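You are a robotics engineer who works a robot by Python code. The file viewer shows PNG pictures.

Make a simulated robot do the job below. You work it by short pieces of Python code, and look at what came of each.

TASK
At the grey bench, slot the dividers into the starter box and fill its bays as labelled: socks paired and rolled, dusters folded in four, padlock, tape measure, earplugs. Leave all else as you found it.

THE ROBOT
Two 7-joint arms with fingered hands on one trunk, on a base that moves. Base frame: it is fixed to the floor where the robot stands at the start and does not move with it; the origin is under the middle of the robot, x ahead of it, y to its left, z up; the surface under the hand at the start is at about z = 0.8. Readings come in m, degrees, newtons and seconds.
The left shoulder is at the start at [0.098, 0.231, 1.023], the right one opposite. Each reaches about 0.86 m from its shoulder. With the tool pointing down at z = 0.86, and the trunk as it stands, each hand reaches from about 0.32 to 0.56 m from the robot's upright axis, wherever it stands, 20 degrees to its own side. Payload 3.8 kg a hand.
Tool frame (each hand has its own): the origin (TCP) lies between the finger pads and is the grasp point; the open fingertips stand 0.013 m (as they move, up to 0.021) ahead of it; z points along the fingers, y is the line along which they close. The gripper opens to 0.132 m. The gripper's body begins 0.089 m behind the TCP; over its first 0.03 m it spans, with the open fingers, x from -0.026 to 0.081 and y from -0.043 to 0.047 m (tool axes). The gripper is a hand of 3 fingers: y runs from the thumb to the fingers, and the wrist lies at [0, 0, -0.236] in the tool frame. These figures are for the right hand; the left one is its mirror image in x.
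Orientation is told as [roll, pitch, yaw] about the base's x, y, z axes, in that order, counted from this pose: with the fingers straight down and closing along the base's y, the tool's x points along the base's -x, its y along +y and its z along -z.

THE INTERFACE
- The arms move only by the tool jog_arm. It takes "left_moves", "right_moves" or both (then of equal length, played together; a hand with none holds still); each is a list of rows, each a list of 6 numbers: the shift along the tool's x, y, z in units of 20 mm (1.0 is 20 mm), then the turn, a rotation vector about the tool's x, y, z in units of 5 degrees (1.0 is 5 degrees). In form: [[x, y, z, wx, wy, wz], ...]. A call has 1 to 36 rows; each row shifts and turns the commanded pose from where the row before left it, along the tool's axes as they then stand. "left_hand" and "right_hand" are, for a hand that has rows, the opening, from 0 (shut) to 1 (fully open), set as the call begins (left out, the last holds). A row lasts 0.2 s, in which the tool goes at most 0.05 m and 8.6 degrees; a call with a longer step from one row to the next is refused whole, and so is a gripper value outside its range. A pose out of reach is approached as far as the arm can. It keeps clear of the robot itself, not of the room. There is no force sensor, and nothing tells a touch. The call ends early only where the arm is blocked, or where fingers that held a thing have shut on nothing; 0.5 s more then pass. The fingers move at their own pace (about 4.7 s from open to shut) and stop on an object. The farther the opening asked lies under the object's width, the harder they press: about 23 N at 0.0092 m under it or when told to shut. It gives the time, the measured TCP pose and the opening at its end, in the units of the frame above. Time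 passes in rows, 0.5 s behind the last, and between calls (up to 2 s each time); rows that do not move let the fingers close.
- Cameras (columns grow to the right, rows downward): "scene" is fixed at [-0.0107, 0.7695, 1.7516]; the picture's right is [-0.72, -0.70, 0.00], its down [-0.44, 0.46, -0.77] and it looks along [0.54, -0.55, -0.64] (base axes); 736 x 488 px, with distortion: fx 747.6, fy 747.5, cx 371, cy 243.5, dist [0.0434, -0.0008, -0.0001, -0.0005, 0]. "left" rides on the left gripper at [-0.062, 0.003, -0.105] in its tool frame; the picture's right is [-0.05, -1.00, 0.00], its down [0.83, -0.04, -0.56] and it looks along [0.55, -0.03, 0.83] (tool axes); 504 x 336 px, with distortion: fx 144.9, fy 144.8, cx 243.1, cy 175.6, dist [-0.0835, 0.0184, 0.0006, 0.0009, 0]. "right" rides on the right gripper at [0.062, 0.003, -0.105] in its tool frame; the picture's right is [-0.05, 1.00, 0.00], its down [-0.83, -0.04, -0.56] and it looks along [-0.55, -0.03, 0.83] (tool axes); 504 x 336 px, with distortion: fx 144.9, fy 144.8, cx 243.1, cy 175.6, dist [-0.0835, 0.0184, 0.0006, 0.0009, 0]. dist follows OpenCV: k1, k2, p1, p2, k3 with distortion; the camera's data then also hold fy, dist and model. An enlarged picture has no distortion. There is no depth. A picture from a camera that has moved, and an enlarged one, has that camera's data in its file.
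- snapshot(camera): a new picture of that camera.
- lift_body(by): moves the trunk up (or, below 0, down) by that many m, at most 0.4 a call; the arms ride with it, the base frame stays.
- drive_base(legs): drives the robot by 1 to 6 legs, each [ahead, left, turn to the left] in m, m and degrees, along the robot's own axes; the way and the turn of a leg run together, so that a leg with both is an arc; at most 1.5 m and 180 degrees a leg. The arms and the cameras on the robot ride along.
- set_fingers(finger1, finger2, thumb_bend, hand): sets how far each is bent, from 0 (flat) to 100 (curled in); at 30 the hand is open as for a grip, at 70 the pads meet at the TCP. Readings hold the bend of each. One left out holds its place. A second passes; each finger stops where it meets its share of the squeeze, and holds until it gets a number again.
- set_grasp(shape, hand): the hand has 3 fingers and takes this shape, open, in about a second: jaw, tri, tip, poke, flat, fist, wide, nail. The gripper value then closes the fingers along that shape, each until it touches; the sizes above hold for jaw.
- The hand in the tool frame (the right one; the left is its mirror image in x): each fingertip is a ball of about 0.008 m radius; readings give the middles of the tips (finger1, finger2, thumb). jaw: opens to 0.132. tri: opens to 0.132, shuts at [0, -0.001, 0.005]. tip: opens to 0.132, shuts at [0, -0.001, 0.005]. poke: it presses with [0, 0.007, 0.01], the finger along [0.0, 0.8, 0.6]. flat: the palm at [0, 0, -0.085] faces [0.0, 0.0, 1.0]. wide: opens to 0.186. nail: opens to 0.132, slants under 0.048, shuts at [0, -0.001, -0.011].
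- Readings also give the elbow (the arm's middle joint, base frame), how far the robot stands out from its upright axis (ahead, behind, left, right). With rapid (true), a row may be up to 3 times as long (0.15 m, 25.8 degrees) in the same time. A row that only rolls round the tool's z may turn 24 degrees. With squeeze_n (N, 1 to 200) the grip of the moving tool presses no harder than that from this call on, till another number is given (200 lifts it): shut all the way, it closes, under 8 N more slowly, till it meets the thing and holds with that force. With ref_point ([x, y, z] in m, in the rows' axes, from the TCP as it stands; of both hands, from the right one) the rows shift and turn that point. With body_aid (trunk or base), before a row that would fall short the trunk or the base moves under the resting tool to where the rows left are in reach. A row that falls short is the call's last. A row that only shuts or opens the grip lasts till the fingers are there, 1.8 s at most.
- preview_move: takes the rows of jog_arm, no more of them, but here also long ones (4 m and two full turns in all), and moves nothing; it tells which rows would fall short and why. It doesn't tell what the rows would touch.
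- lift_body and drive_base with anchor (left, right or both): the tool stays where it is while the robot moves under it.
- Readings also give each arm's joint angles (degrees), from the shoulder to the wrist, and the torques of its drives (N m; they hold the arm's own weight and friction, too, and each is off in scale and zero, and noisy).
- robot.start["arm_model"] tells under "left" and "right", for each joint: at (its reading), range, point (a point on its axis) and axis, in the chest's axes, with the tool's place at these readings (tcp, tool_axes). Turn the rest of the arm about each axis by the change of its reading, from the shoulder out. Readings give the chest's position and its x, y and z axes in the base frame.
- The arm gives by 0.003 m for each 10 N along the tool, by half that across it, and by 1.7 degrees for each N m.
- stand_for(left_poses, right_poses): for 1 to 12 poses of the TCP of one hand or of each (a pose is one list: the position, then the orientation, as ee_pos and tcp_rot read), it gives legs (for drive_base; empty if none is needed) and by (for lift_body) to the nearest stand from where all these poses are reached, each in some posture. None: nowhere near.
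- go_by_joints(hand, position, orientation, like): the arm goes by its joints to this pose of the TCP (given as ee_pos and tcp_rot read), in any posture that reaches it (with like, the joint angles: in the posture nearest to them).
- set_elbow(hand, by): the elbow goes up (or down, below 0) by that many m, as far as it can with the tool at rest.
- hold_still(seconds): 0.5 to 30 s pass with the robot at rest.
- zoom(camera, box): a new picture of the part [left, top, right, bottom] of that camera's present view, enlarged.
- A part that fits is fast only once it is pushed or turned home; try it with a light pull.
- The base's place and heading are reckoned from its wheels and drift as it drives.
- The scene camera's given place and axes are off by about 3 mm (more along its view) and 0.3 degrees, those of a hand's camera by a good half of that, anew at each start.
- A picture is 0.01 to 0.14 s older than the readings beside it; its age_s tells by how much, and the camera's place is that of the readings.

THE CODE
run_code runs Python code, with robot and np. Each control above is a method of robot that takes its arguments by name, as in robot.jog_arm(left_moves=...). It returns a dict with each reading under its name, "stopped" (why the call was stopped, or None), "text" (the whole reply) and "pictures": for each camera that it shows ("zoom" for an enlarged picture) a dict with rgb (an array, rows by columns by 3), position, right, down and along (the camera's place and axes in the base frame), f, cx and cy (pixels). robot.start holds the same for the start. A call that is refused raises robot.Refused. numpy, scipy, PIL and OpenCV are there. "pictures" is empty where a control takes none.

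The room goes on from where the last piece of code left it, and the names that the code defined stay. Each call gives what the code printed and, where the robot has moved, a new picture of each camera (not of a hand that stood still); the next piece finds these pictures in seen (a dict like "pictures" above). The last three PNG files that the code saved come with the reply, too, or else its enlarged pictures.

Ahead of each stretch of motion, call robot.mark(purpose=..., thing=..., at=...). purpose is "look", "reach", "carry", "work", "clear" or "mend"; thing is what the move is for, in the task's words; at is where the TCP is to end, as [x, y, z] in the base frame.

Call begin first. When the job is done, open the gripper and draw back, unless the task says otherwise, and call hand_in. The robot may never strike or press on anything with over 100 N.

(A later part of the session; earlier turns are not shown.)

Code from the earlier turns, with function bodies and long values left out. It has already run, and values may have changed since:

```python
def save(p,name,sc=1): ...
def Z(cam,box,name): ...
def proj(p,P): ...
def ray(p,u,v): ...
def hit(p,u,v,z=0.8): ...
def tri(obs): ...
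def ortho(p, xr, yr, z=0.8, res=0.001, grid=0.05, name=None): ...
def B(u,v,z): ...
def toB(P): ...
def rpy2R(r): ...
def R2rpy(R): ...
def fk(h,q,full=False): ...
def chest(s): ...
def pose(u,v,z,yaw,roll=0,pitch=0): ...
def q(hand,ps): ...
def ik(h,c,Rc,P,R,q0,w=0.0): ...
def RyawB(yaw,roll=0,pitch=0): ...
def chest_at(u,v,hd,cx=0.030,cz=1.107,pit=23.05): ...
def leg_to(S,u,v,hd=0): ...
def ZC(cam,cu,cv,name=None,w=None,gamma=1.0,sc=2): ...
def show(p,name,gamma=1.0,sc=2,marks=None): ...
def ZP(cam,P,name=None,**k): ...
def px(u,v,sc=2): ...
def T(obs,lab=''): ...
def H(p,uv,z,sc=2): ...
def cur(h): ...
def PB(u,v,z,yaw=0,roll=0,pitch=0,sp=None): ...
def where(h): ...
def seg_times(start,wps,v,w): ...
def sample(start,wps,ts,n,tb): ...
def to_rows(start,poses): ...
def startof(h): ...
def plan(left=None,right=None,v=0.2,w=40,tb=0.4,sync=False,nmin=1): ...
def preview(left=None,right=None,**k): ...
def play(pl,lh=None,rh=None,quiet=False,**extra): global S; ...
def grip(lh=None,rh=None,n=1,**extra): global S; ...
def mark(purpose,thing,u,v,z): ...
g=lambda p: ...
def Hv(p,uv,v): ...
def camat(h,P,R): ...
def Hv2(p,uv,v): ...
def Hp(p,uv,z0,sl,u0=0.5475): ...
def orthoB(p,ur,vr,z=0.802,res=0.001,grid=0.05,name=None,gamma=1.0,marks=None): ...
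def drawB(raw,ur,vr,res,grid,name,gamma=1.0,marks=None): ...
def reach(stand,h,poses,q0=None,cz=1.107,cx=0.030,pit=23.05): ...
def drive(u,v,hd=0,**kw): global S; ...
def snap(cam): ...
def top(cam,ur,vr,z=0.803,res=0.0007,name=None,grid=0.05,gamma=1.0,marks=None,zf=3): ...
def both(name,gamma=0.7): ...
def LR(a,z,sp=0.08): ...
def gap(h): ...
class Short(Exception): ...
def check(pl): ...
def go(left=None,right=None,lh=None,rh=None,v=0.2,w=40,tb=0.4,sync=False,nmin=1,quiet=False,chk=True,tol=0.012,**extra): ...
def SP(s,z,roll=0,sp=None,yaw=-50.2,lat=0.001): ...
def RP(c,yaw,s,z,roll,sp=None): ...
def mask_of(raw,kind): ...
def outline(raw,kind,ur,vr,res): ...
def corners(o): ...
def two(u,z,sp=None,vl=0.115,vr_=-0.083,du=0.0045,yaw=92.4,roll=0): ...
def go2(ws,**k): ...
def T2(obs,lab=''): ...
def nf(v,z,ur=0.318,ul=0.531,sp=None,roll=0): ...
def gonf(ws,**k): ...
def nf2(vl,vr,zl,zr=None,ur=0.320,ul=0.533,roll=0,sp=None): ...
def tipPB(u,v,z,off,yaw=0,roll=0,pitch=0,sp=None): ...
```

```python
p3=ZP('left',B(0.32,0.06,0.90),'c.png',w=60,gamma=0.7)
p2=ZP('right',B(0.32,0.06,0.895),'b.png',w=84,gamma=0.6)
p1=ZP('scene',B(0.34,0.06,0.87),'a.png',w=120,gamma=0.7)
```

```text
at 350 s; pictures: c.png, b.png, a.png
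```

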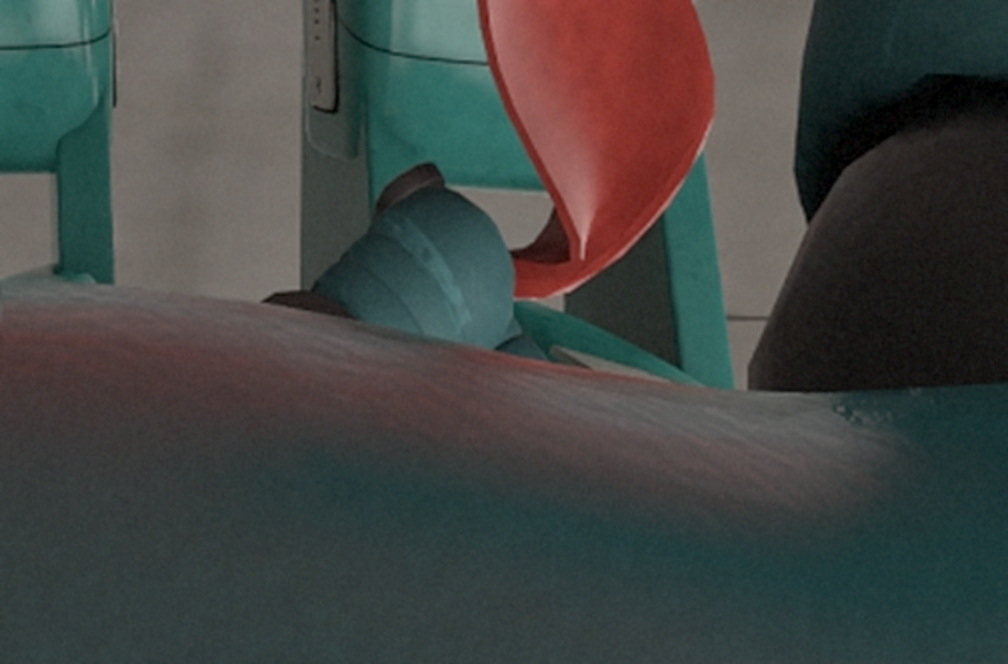

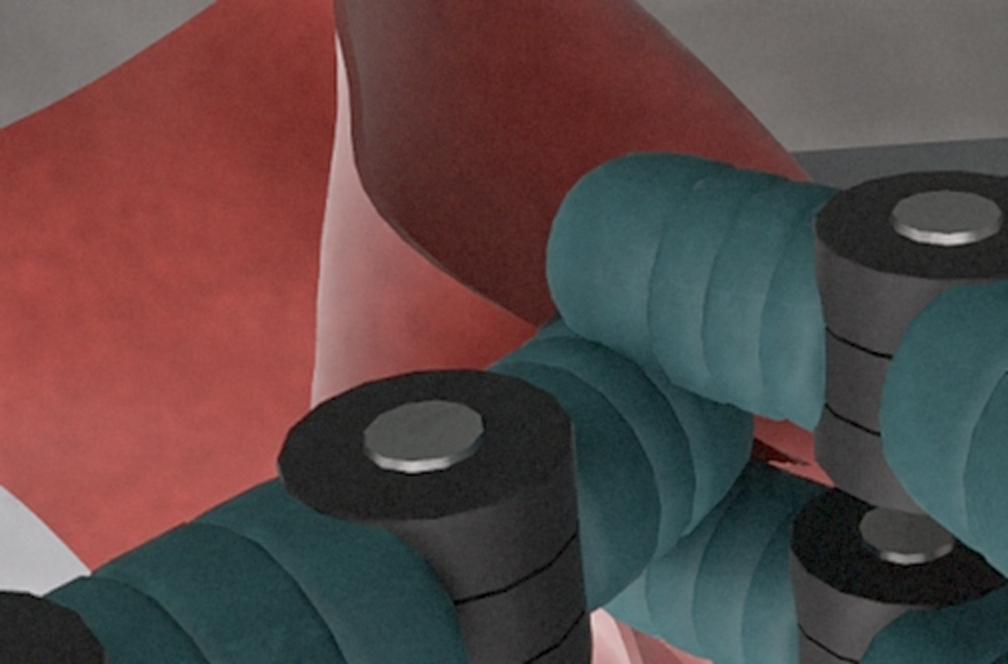

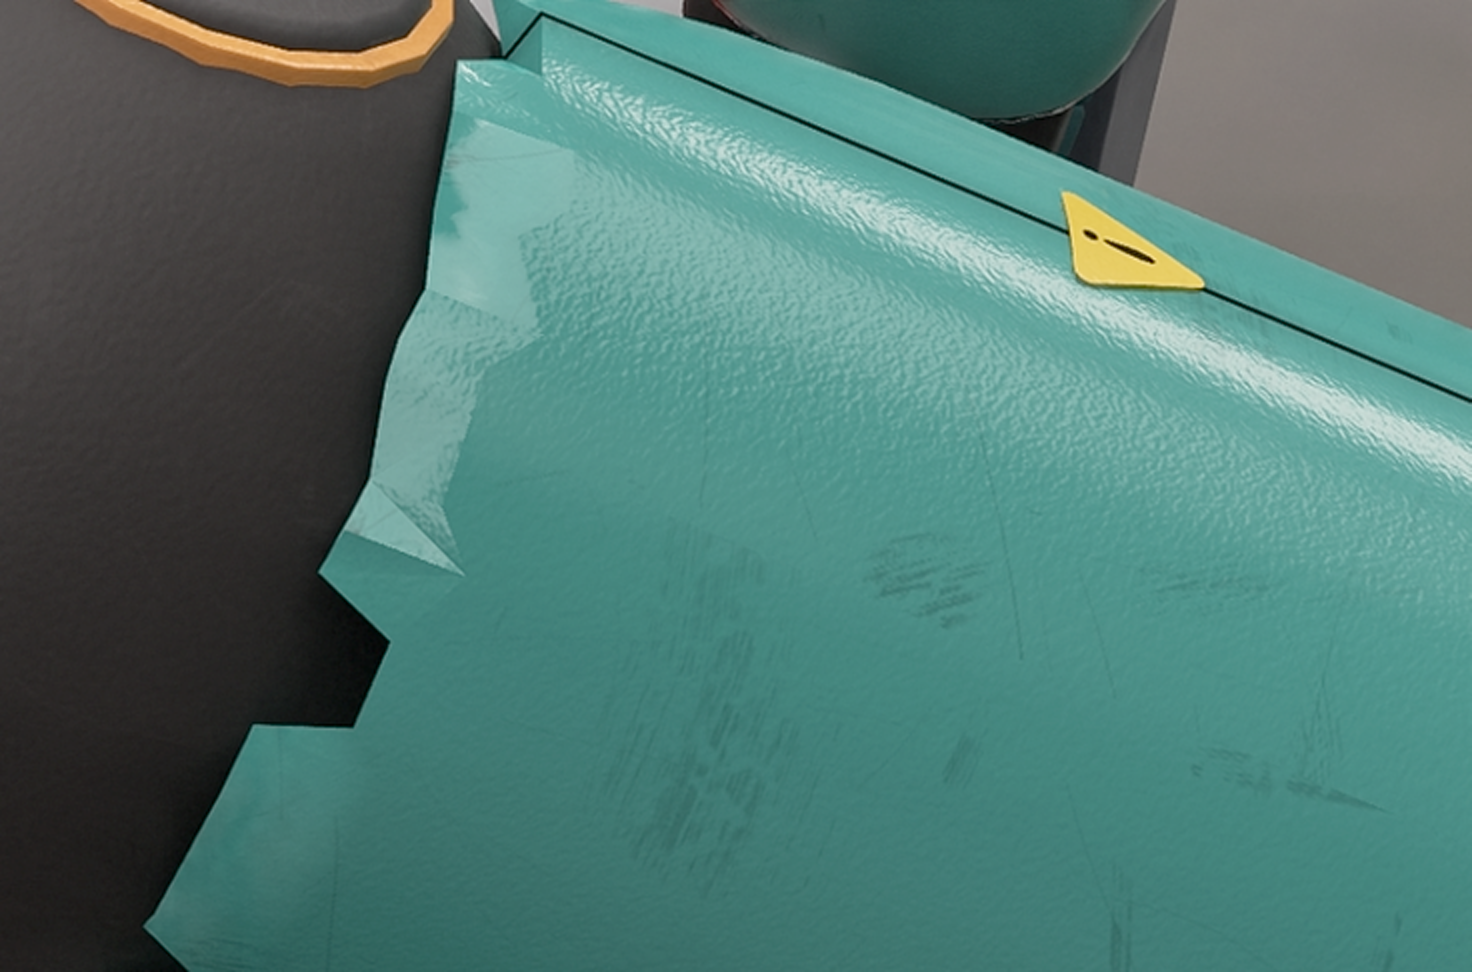

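```python
mark('mend','red duster',0.505,0.08,0.813)
go(left=[PB(0.506,0.082,0.85,0),PB(0.506,0.082,0.813,0,sp=0.06)],lh=0.25,v=0.15,tb=0.2)
grip(lh=0)
print(gap('left'))
go(left=[PB(0.51,0.08,0.865,0)],v=0.1)
print(gap('left'))
p1=ZP('left',B(0.51,0.08,0.85),'a.png',w=130,gamma=0.7)
p2=ZP('right',B(0.50,0.08,0.85),'b.png',w=90,gamma=0.7)
```

```text
left [ 0.5056  0.081   0.8142 -0.      0.1    -0.    ] err mm [-0.4 -1.   1.2] deg [ 0.   0.1 -0. ] grip 0.0332 t 351.7
left [ 0.5051  0.0809  0.8126 -0.      0.1    -0.    ] grip 0.017 [71.0, 68.0, 66.0] None
[0.0163 0.0204]
left [ 0.5096  0.0791  0.8642  0.      0.1    -0.1   ] err mm [-0.4 -0.9 -0.8] deg [ 0.   0.1 -0.1] grip 0.0103 t 354.1
[0.0154 0.0207]
at 355 s; pictures: scene, left, a.png, b.png
```

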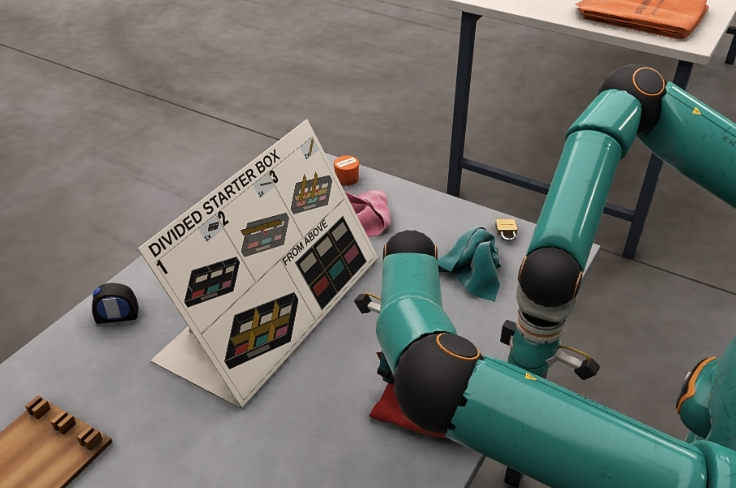

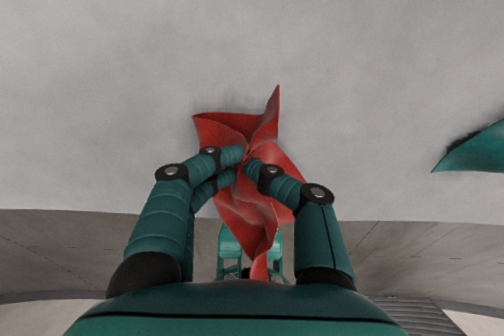

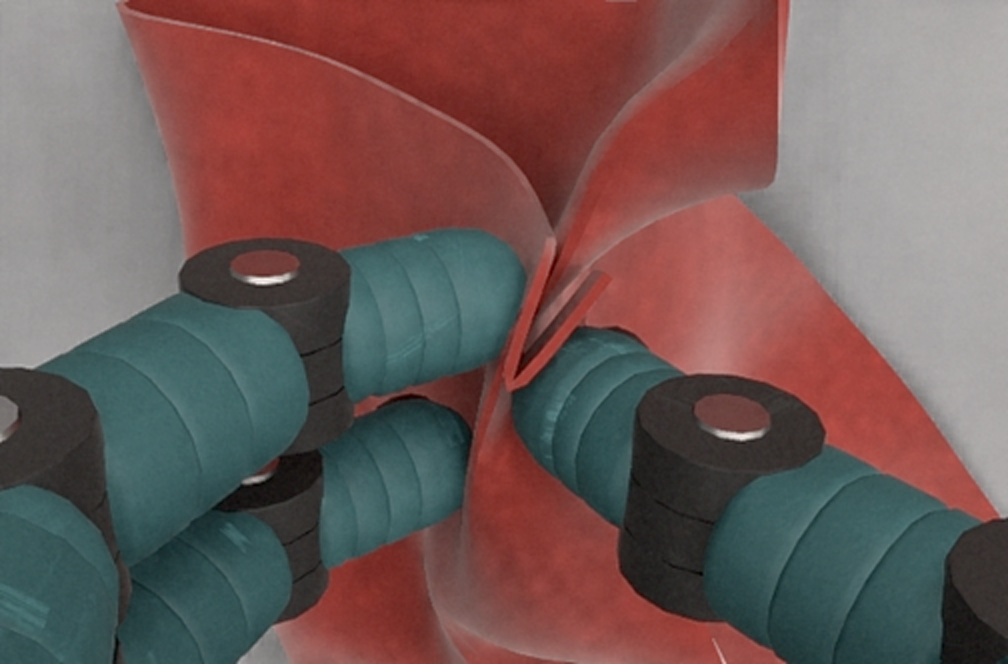

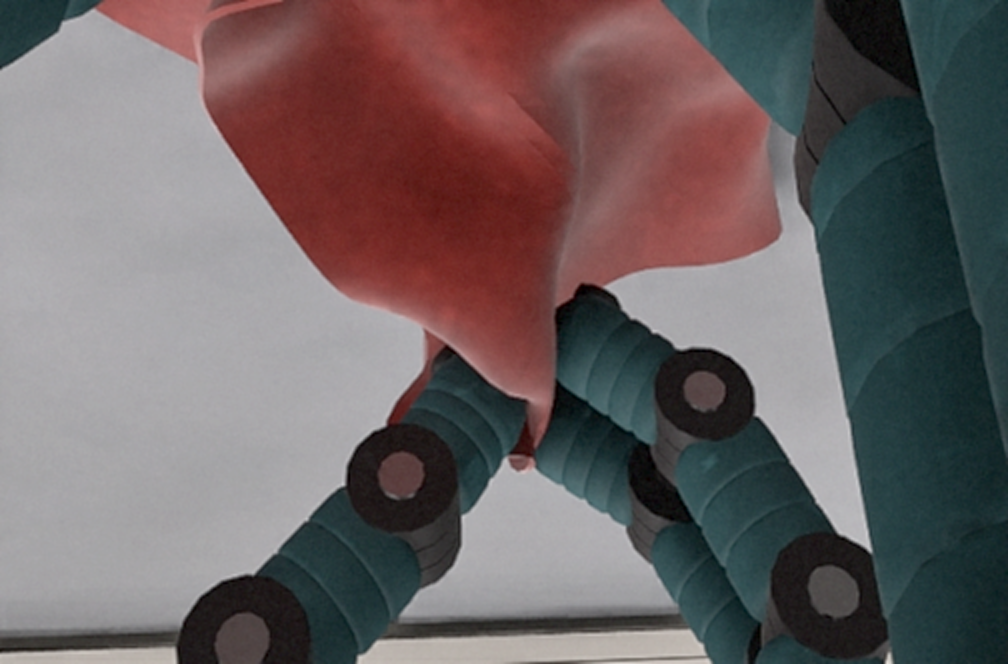

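```python
mark('mend','red duster',0.51,0.08,0.875)
grip(lh=0.3)
r=top('left',(0.40,0.62),(-0.03,0.20),z=0.806,res=0.0003,name='tl.png',grid=0.02,gamma=0.8)
p1=ZP('left',B(0.51,0.08,0.815),'a.png',w=130,gamma=0.7)
p2=ZP('right',B(0.50,0.08,0.815),'b.png',w=90,gamma=0.7)
```

```text
left [ 0.5096  0.0791  0.8642 -0.      0.1    -0.    ] grip 0.0397 [58.0, 58.0, 58.0] None
at 356 s; pictures: scene, left, tl.png, a.png, b.png
```

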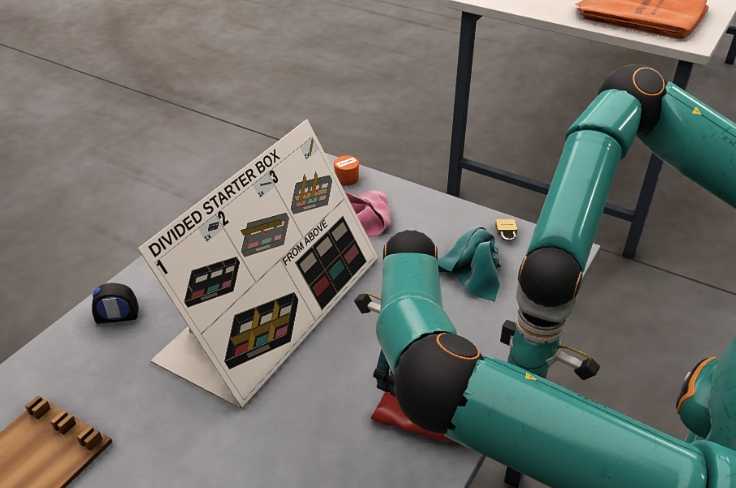

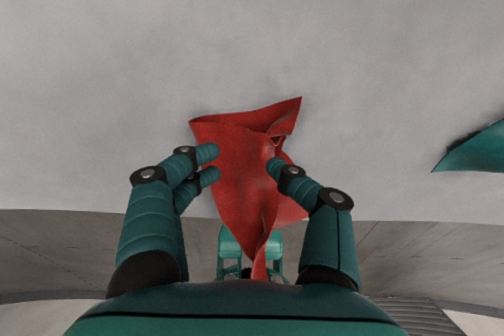

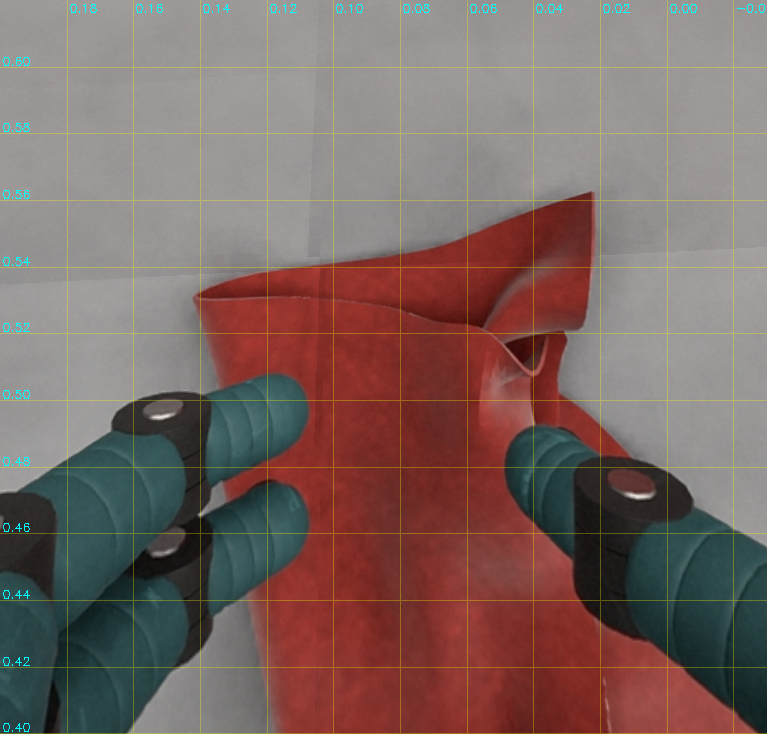

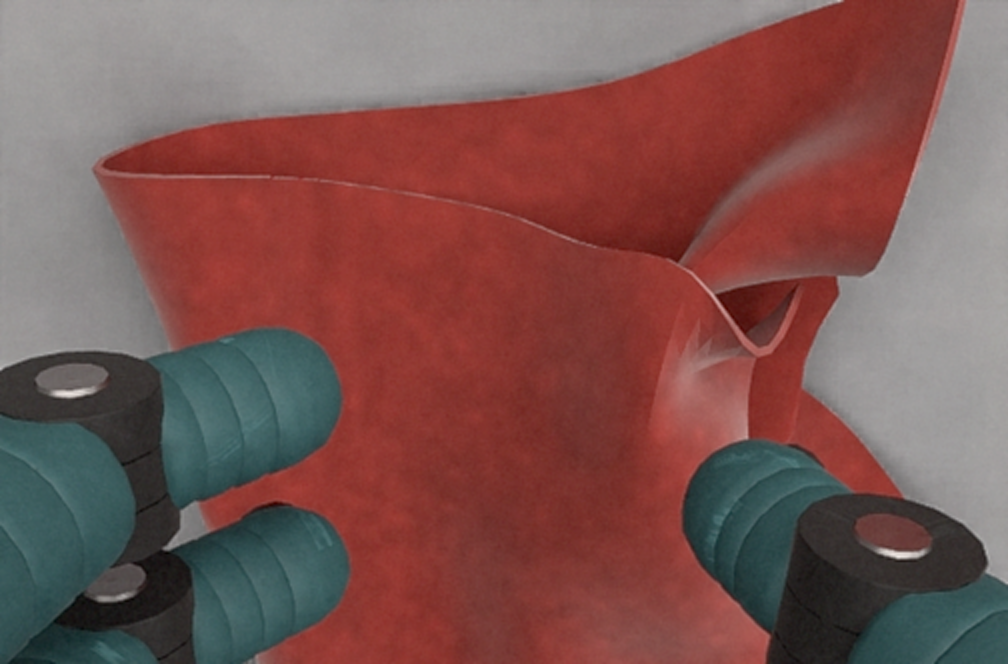

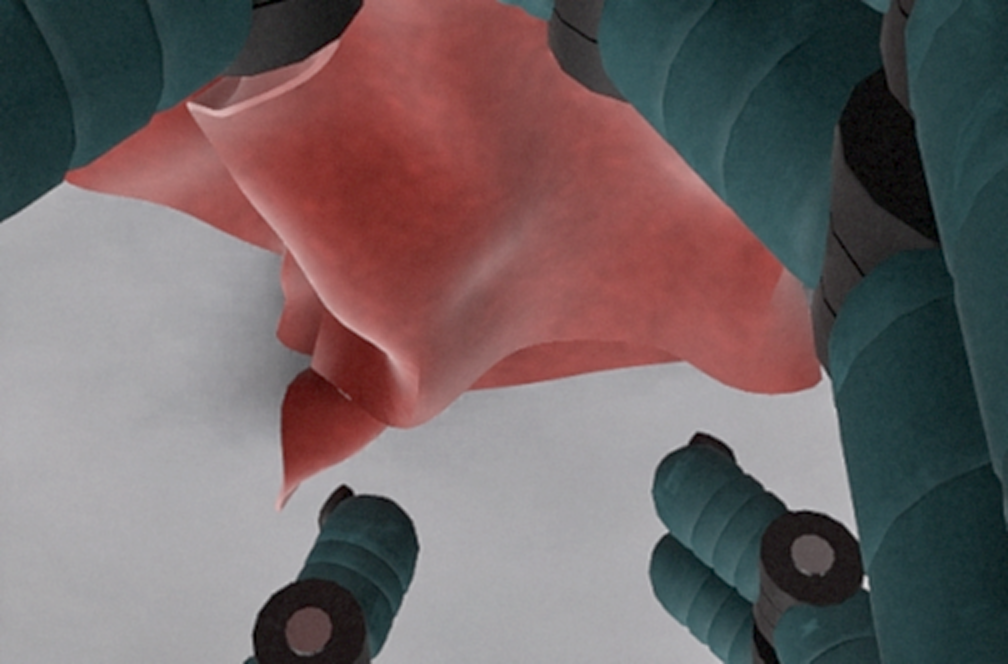

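```python
L=[PB(0.51,0.14,0.92,0,pitch=-5),PB(0.45,0.22,0.94,-20,pitch=-35),PB(0.385,0.10,0.92,-45,pitch=-68)]
R=[PB(0.335,0.05,0.97,0),PB(0.43,0.0,1.10,0),PB(0.51,-0.03,1.17,0)]
print(preview(left=L,right=R,sync=True))
```

```text
14 left hand would fall short: row 11, 12, 13 (row 11: joint 4 at its end (1 is at the shoulder); short by 0.024 m and 7.0 degrees; another posture of the arm reaches the last pose; with body_aid the robot looks for a place from which the rows are in reach)
left fingertips at the last pose, as now bent (base frame): [[0.376, 0.2, 0.929], [0.368, 0.205, 0.907], [0.341, 0.155, 0.918]]
right fingertips at the last pose, as now bent (base frame): [[0.493, 0.082, 1.166], [0.517, 0.086, 1.165], [0.505, 0.082, 1.168]]
None
at 356 s; pictures: scene
```

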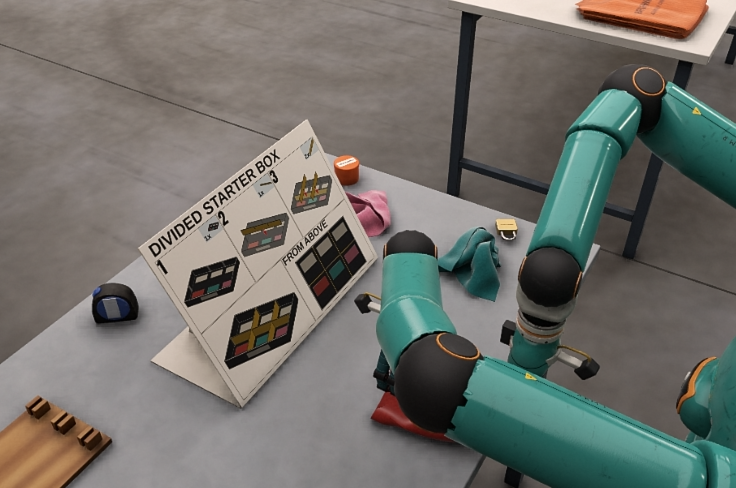

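```python
L=[PB(0.52,0.14,0.92,0,pitch=-5),PB(0.49,0.19,0.93,-20,pitch=-35),PB(0.43,0.075,0.91,-45,pitch=-65)]
R=[PB(0.335,0.05,0.97,0),PB(0.44,-0.01,1.10,0),PB(0.545,-0.05,1.17,0,pitch=-10)]
mark('mend','red duster',0.545,-0.05,1.17)
go(left=L,right=R,sync=True,v=0.15)
print(gap('right'))
ZP('scene',B(0.52,-0.04,1.0),'c.png',w=330,gamma=0.7);
ZP('left',B(0.52,-0.04,0.93),'a.png',w=260,gamma=0.7);
ZP('right',B(0.54,-0.05,0.9),'b.png',w=170,gamma=0.7);
```

```text
left [  0.4297   0.0748   0.9094   0.1    -64.8    -45.    ] err mm [-0.3 -0.2 -0.6] deg [0.2 0.1 0.1] grip 0.04 t 359.5
right [ 0.5457 -0.0494  1.1708  0.2    -9.9    -0.1   ] err mm [0.7 0.6 0.8] deg [ 0.2  0.1 -0.1] grip 0.0 t 359.5
[0.0016 0.0014]
at 361 s; pictures: scene, right, left, c.png, a.png, b.png
```

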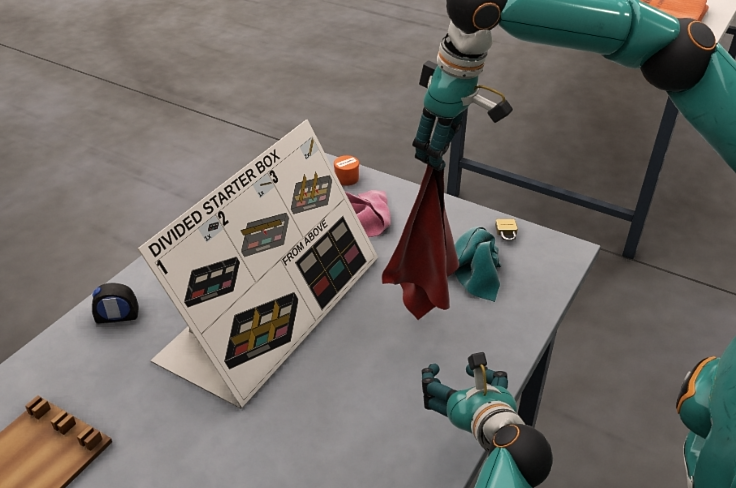

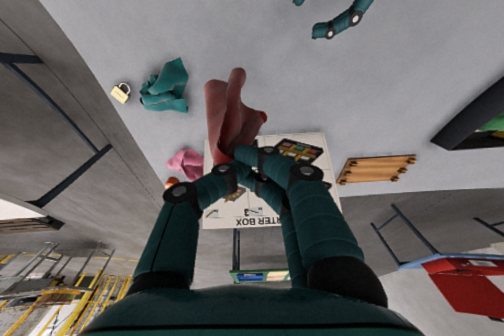

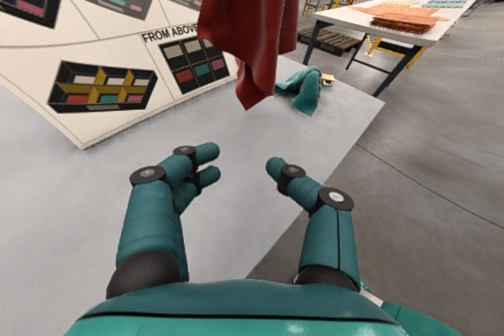

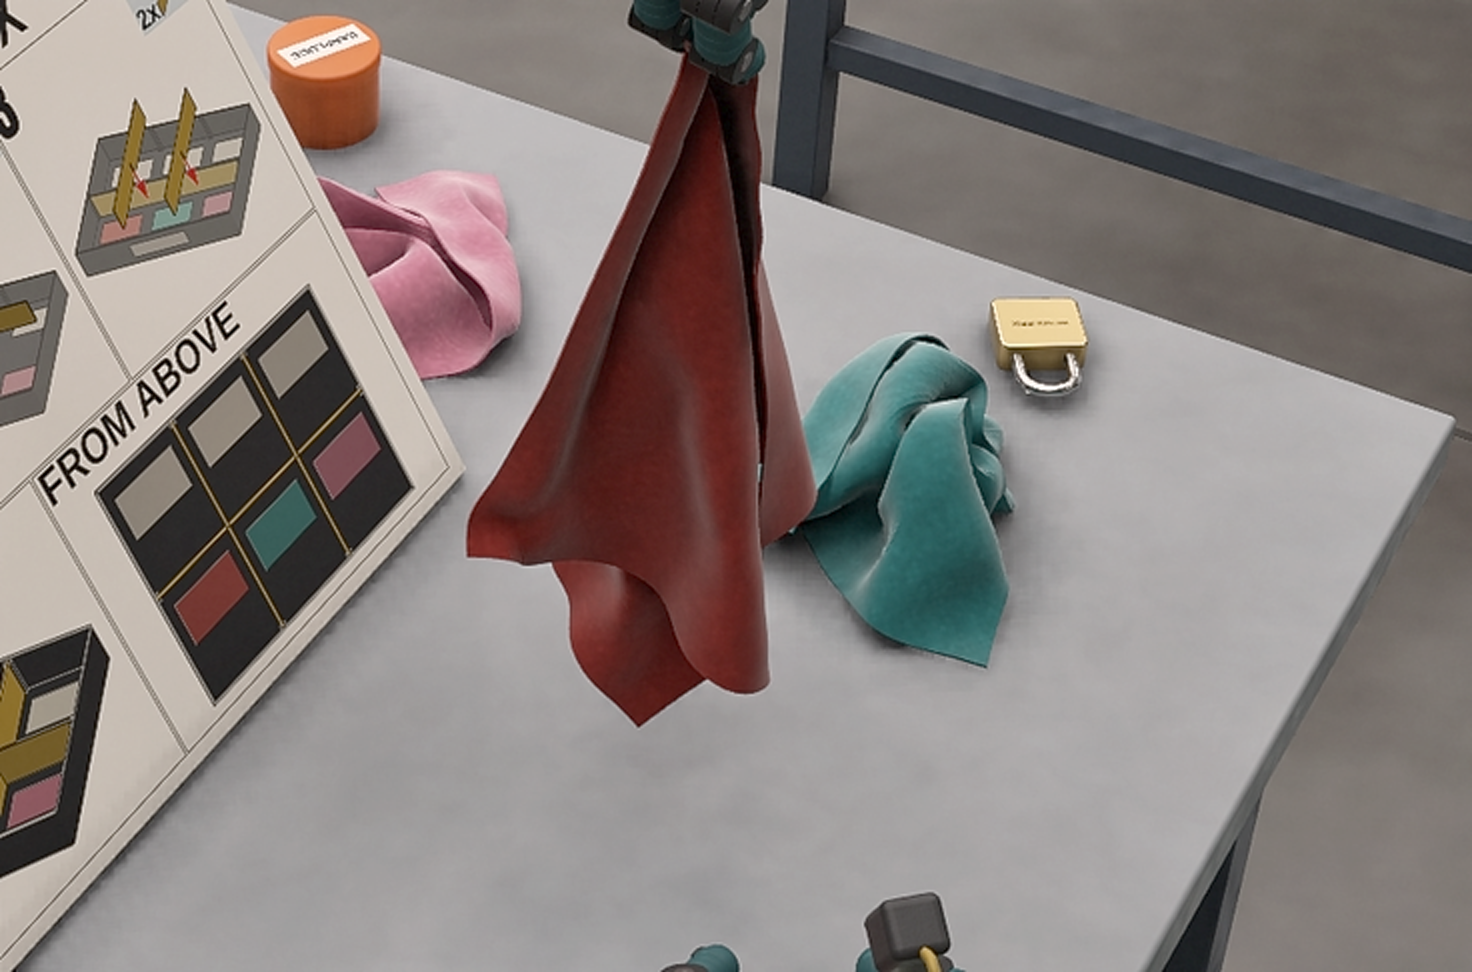

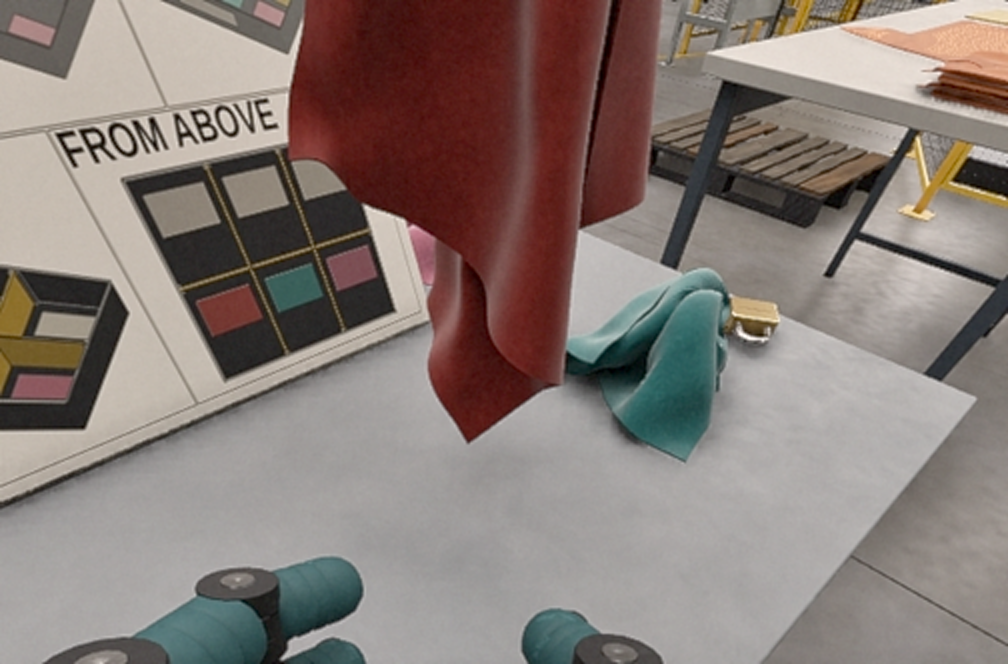

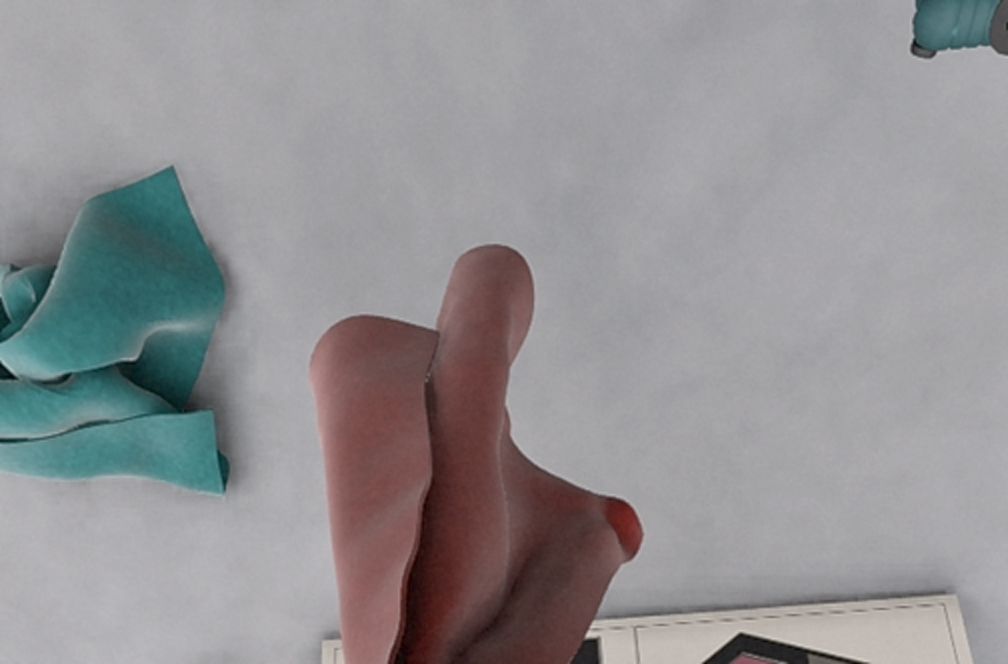

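```python
ps=ZP('scene',B(0.52,-0.04,1.0),None,w=330);
pl=ZP('left',B(0.52,-0.04,0.93),None,w=260);
pr=ZP('right',B(0.54,-0.05,0.9),None,w=170);
T2([(ps,468,555),(pl,290,160),(pr,635,545)],'B')
T2([(ps,640,725),(pl,470,442)],'C')
T2([(ps,815,500),(pl,643,203),(pr,320,345)],'Dflute')
T2([(ps,762,688),(pl,560,385),(pr,490,245)],'mid flute')
ZP('scene',B(0.58,0.0,0.93),'c.png',w=122,gamma=0.6);
ZP('right',B(0.58,0.0,0.93),'b.png',w=84,gamma=0.6);
```

```text
B [ 0.6027 -0.0058  0.9505] [array([5.5, 6.7]), array([-6.7, -6.2]), array([-4.4,  3.1])]
C [ 0.58   -0.0973  0.8072] [array([ 1.3, -1.3]), array([-0.9,  0.7])]
Dflute [ 0.523  -0.1204  0.9355] [array([ 2.9, -2. ]), array([-4.7,  1.1]), array([-0.6, -2.3])]
mid flute [ 0.5044 -0.0572  0.8947] [array([9.7, 3.5]), array([-6.5, -3. ]), array([-1.,  3.])]
at 363 s; pictures: c.png, b.png
```

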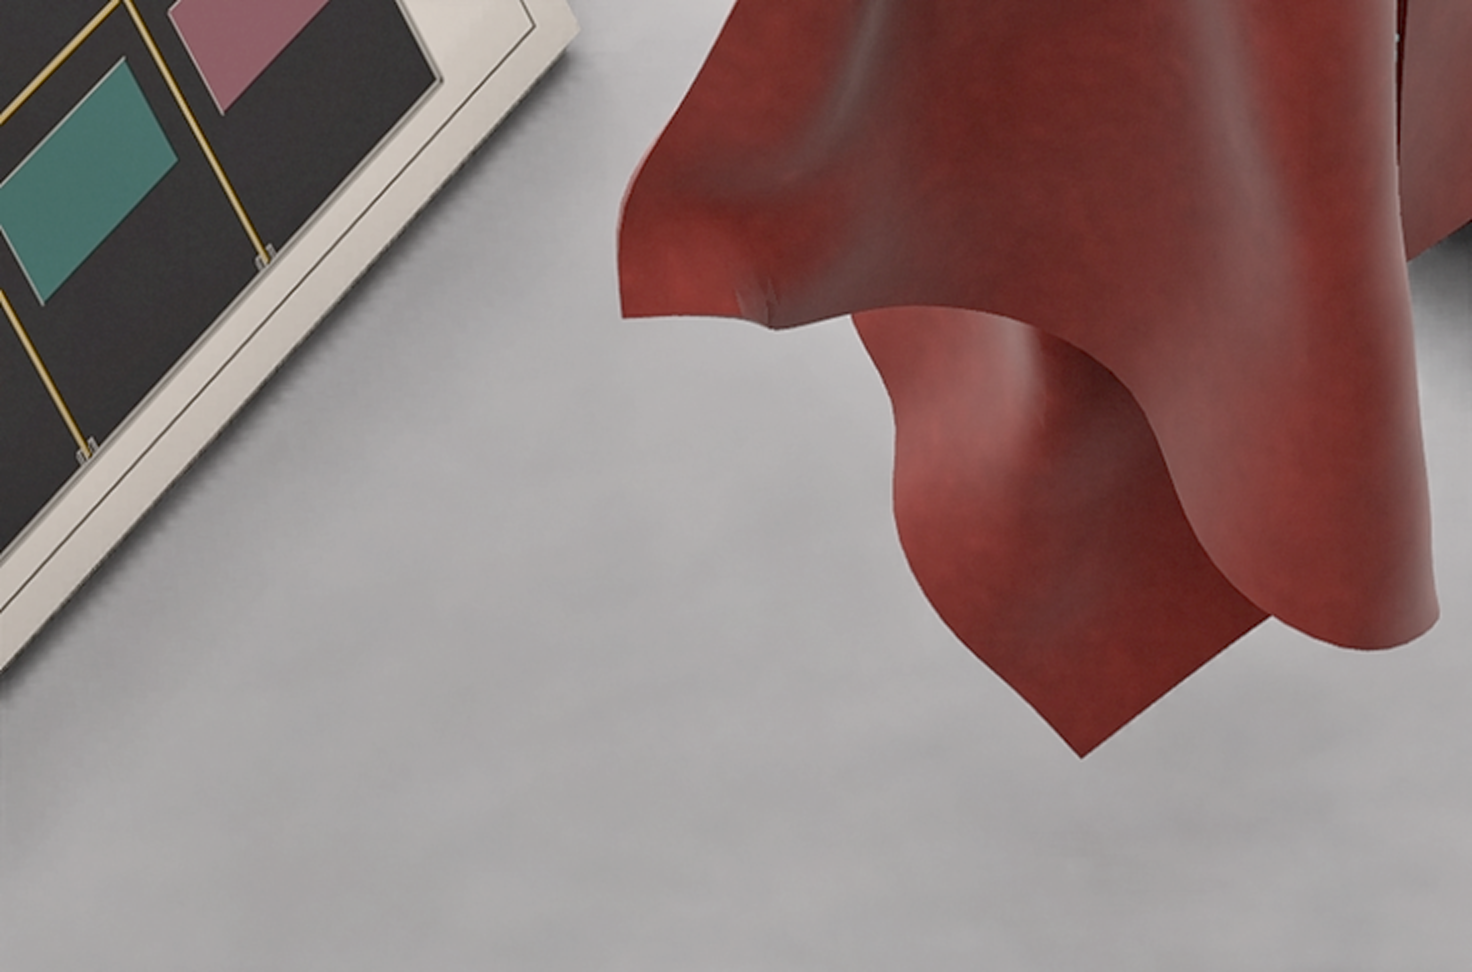

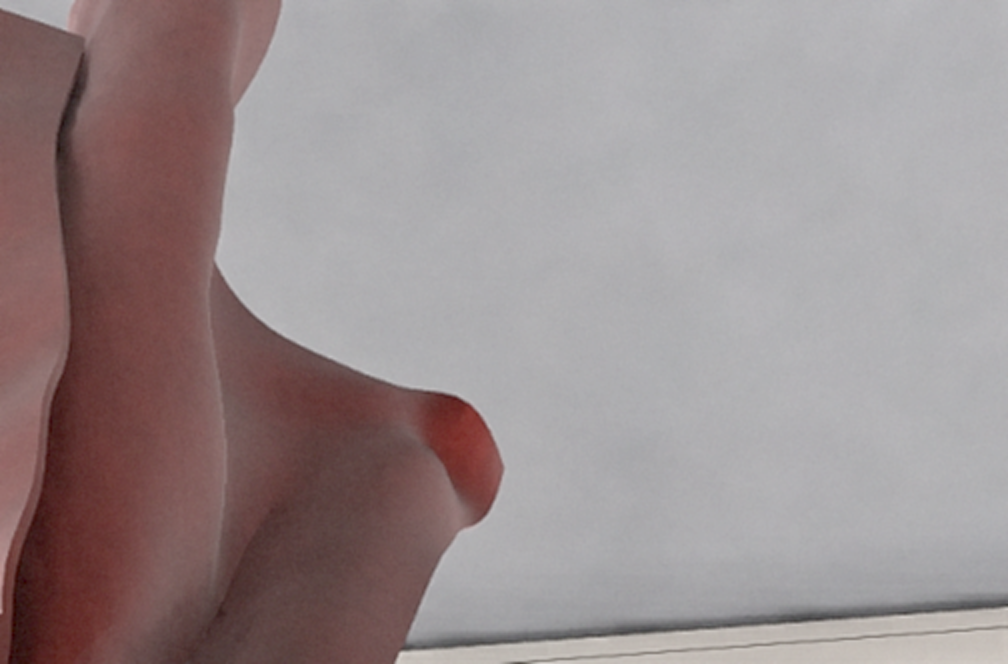

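```python
mark('reach','red duster',0.45,0.085,0.965)
go(left=[PB(0.452,0.085,0.968,-60,pitch=-70)],right=[PB(0.545,-0.05,1.175,100,roll=-10)],sync=True,v=0.15,w=45)
ps=ZP('scene',B(0.50,-0.01,0.98),'c.png',w=220,gamma=0.7);
pl=ZP('left',B(0.495,0.0,0.96),'a.png',w=220,gamma=0.7);
pr=ZP('right',B(0.52,-0.03,0.94),'b.png',w=170,gamma=0.7);
```

```text
left [  0.4514   0.0837   0.9674  -0.3    -69.6    -59.6   ] err mm [-0.6 -1.3 -0.6] deg [0.3 0.3 0.1] grip 0.04 t 366.6
right [  0.5458  -0.0491   1.1745 -10.1     -0.1    100.1   ] err mm [ 0.8  0.9 -0.5] deg [ 0.1 -0.1  0.1] grip 0.0 t 366.6
at 368 s; pictures: scene, right, left, c.png, a.png, b.png
```

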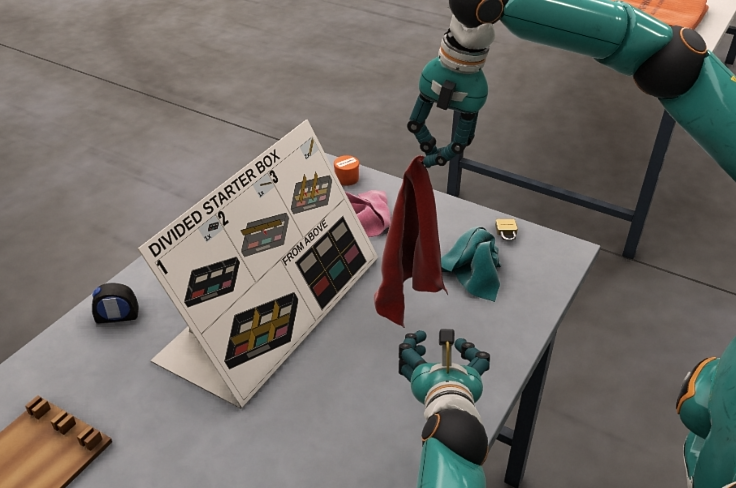

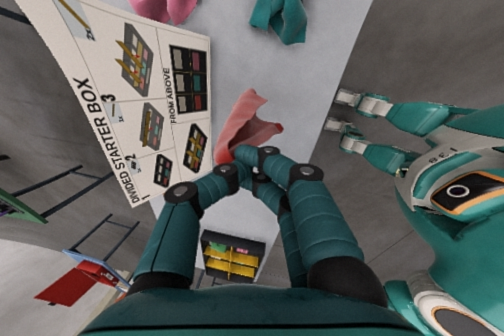

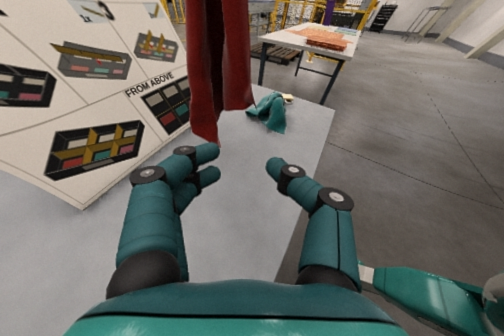

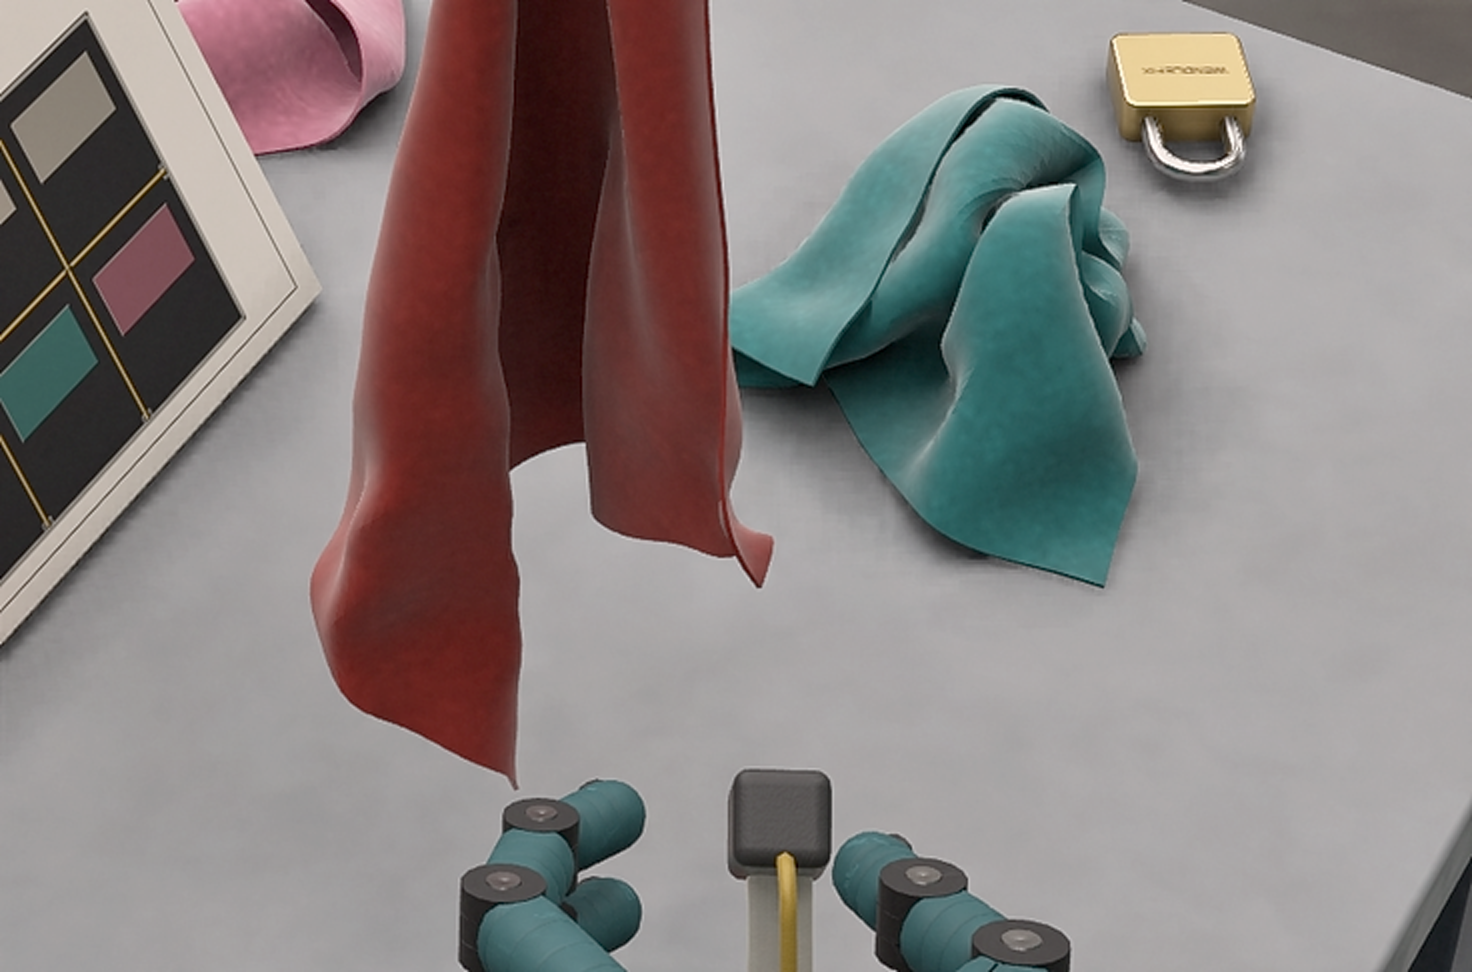

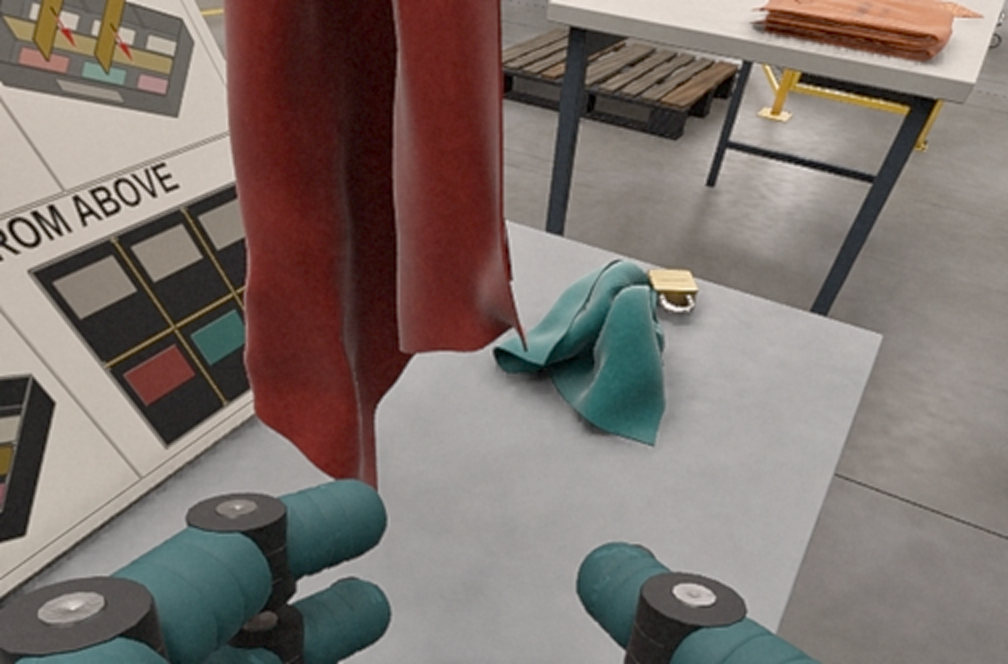

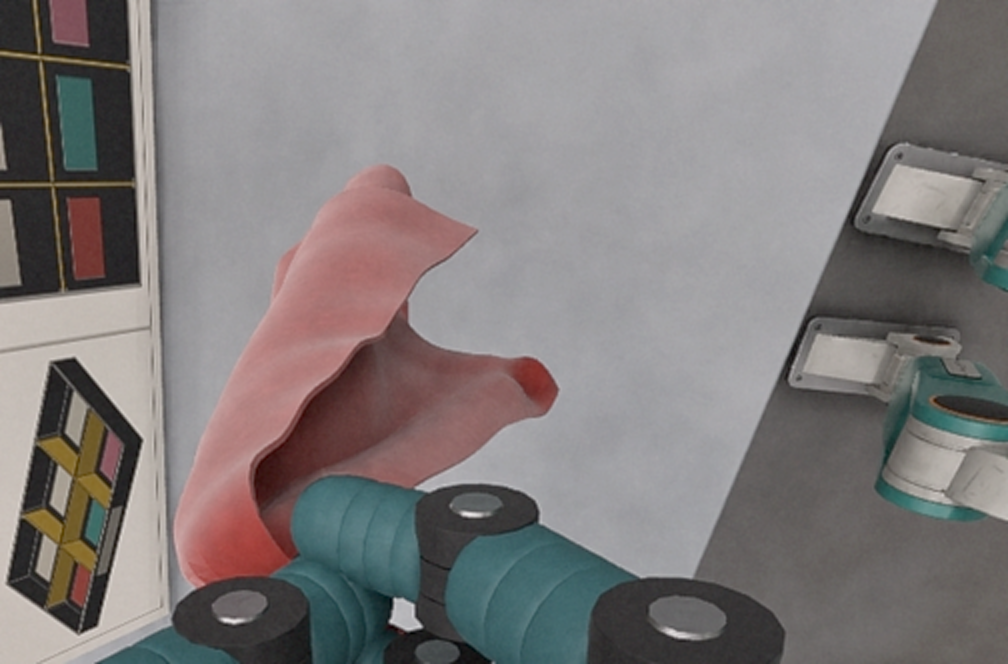

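```python
T2([(ps,760,586),(pl,526,350)],'B sl')
T2([(ps,760,586),(pl,526,350),(pr,548,412)],'B')
T2([(ps,772,537),(pr,528,360)],'kink')
T2([(ps,593,515),(pl,402,352)],'flute')
T2([(ps,722,500),(pl,510,285)],'edge low')
T2([(ps,712,100),(pl,500,0)],'edge hi?')
ps2=ZP('scene',B(0.50,-0.03,0.95),'c.png',w=122,gamma=0.6);
pl2=ZP('left',B(0.50,-0.03,0.95),'a.png',w=84,gamma=0.6);
pr2=ZP('right',B(0.50,-0.03,0.95),'b.png',w=84,gamma=0.6);
```

```text
B sl [0.4877 0.0027 0.9668] [array([1.6, 0.1]), array([-1.1,  0. ])]
B [ 0.4946 -0.0145  0.9531] [array([ 3.5, -6.2]), array([0.2, 4.7]), array([-2.1,  1.5])]
kink [ 0.504  -0.0331  0.9452] [array([-3.4, -0.3]), array([ 2.1, -0.5])]
flute [ 0.5468 -0.0219  0.9368] [array([-6.8,  5. ]), array([ 4.3, -3.1])]
edge low [ 0.5029 -0.0101  0.9758] [array([ 4.8, -0.3]), array([-3.5,  0.3])]
edge hi? [ 0.5493 -0.0827  1.0227] [array([-1.3,  0.2]), array([ 1.1, -0.1])]
at 371 s; pictures: c.png, a.png, b.png
```

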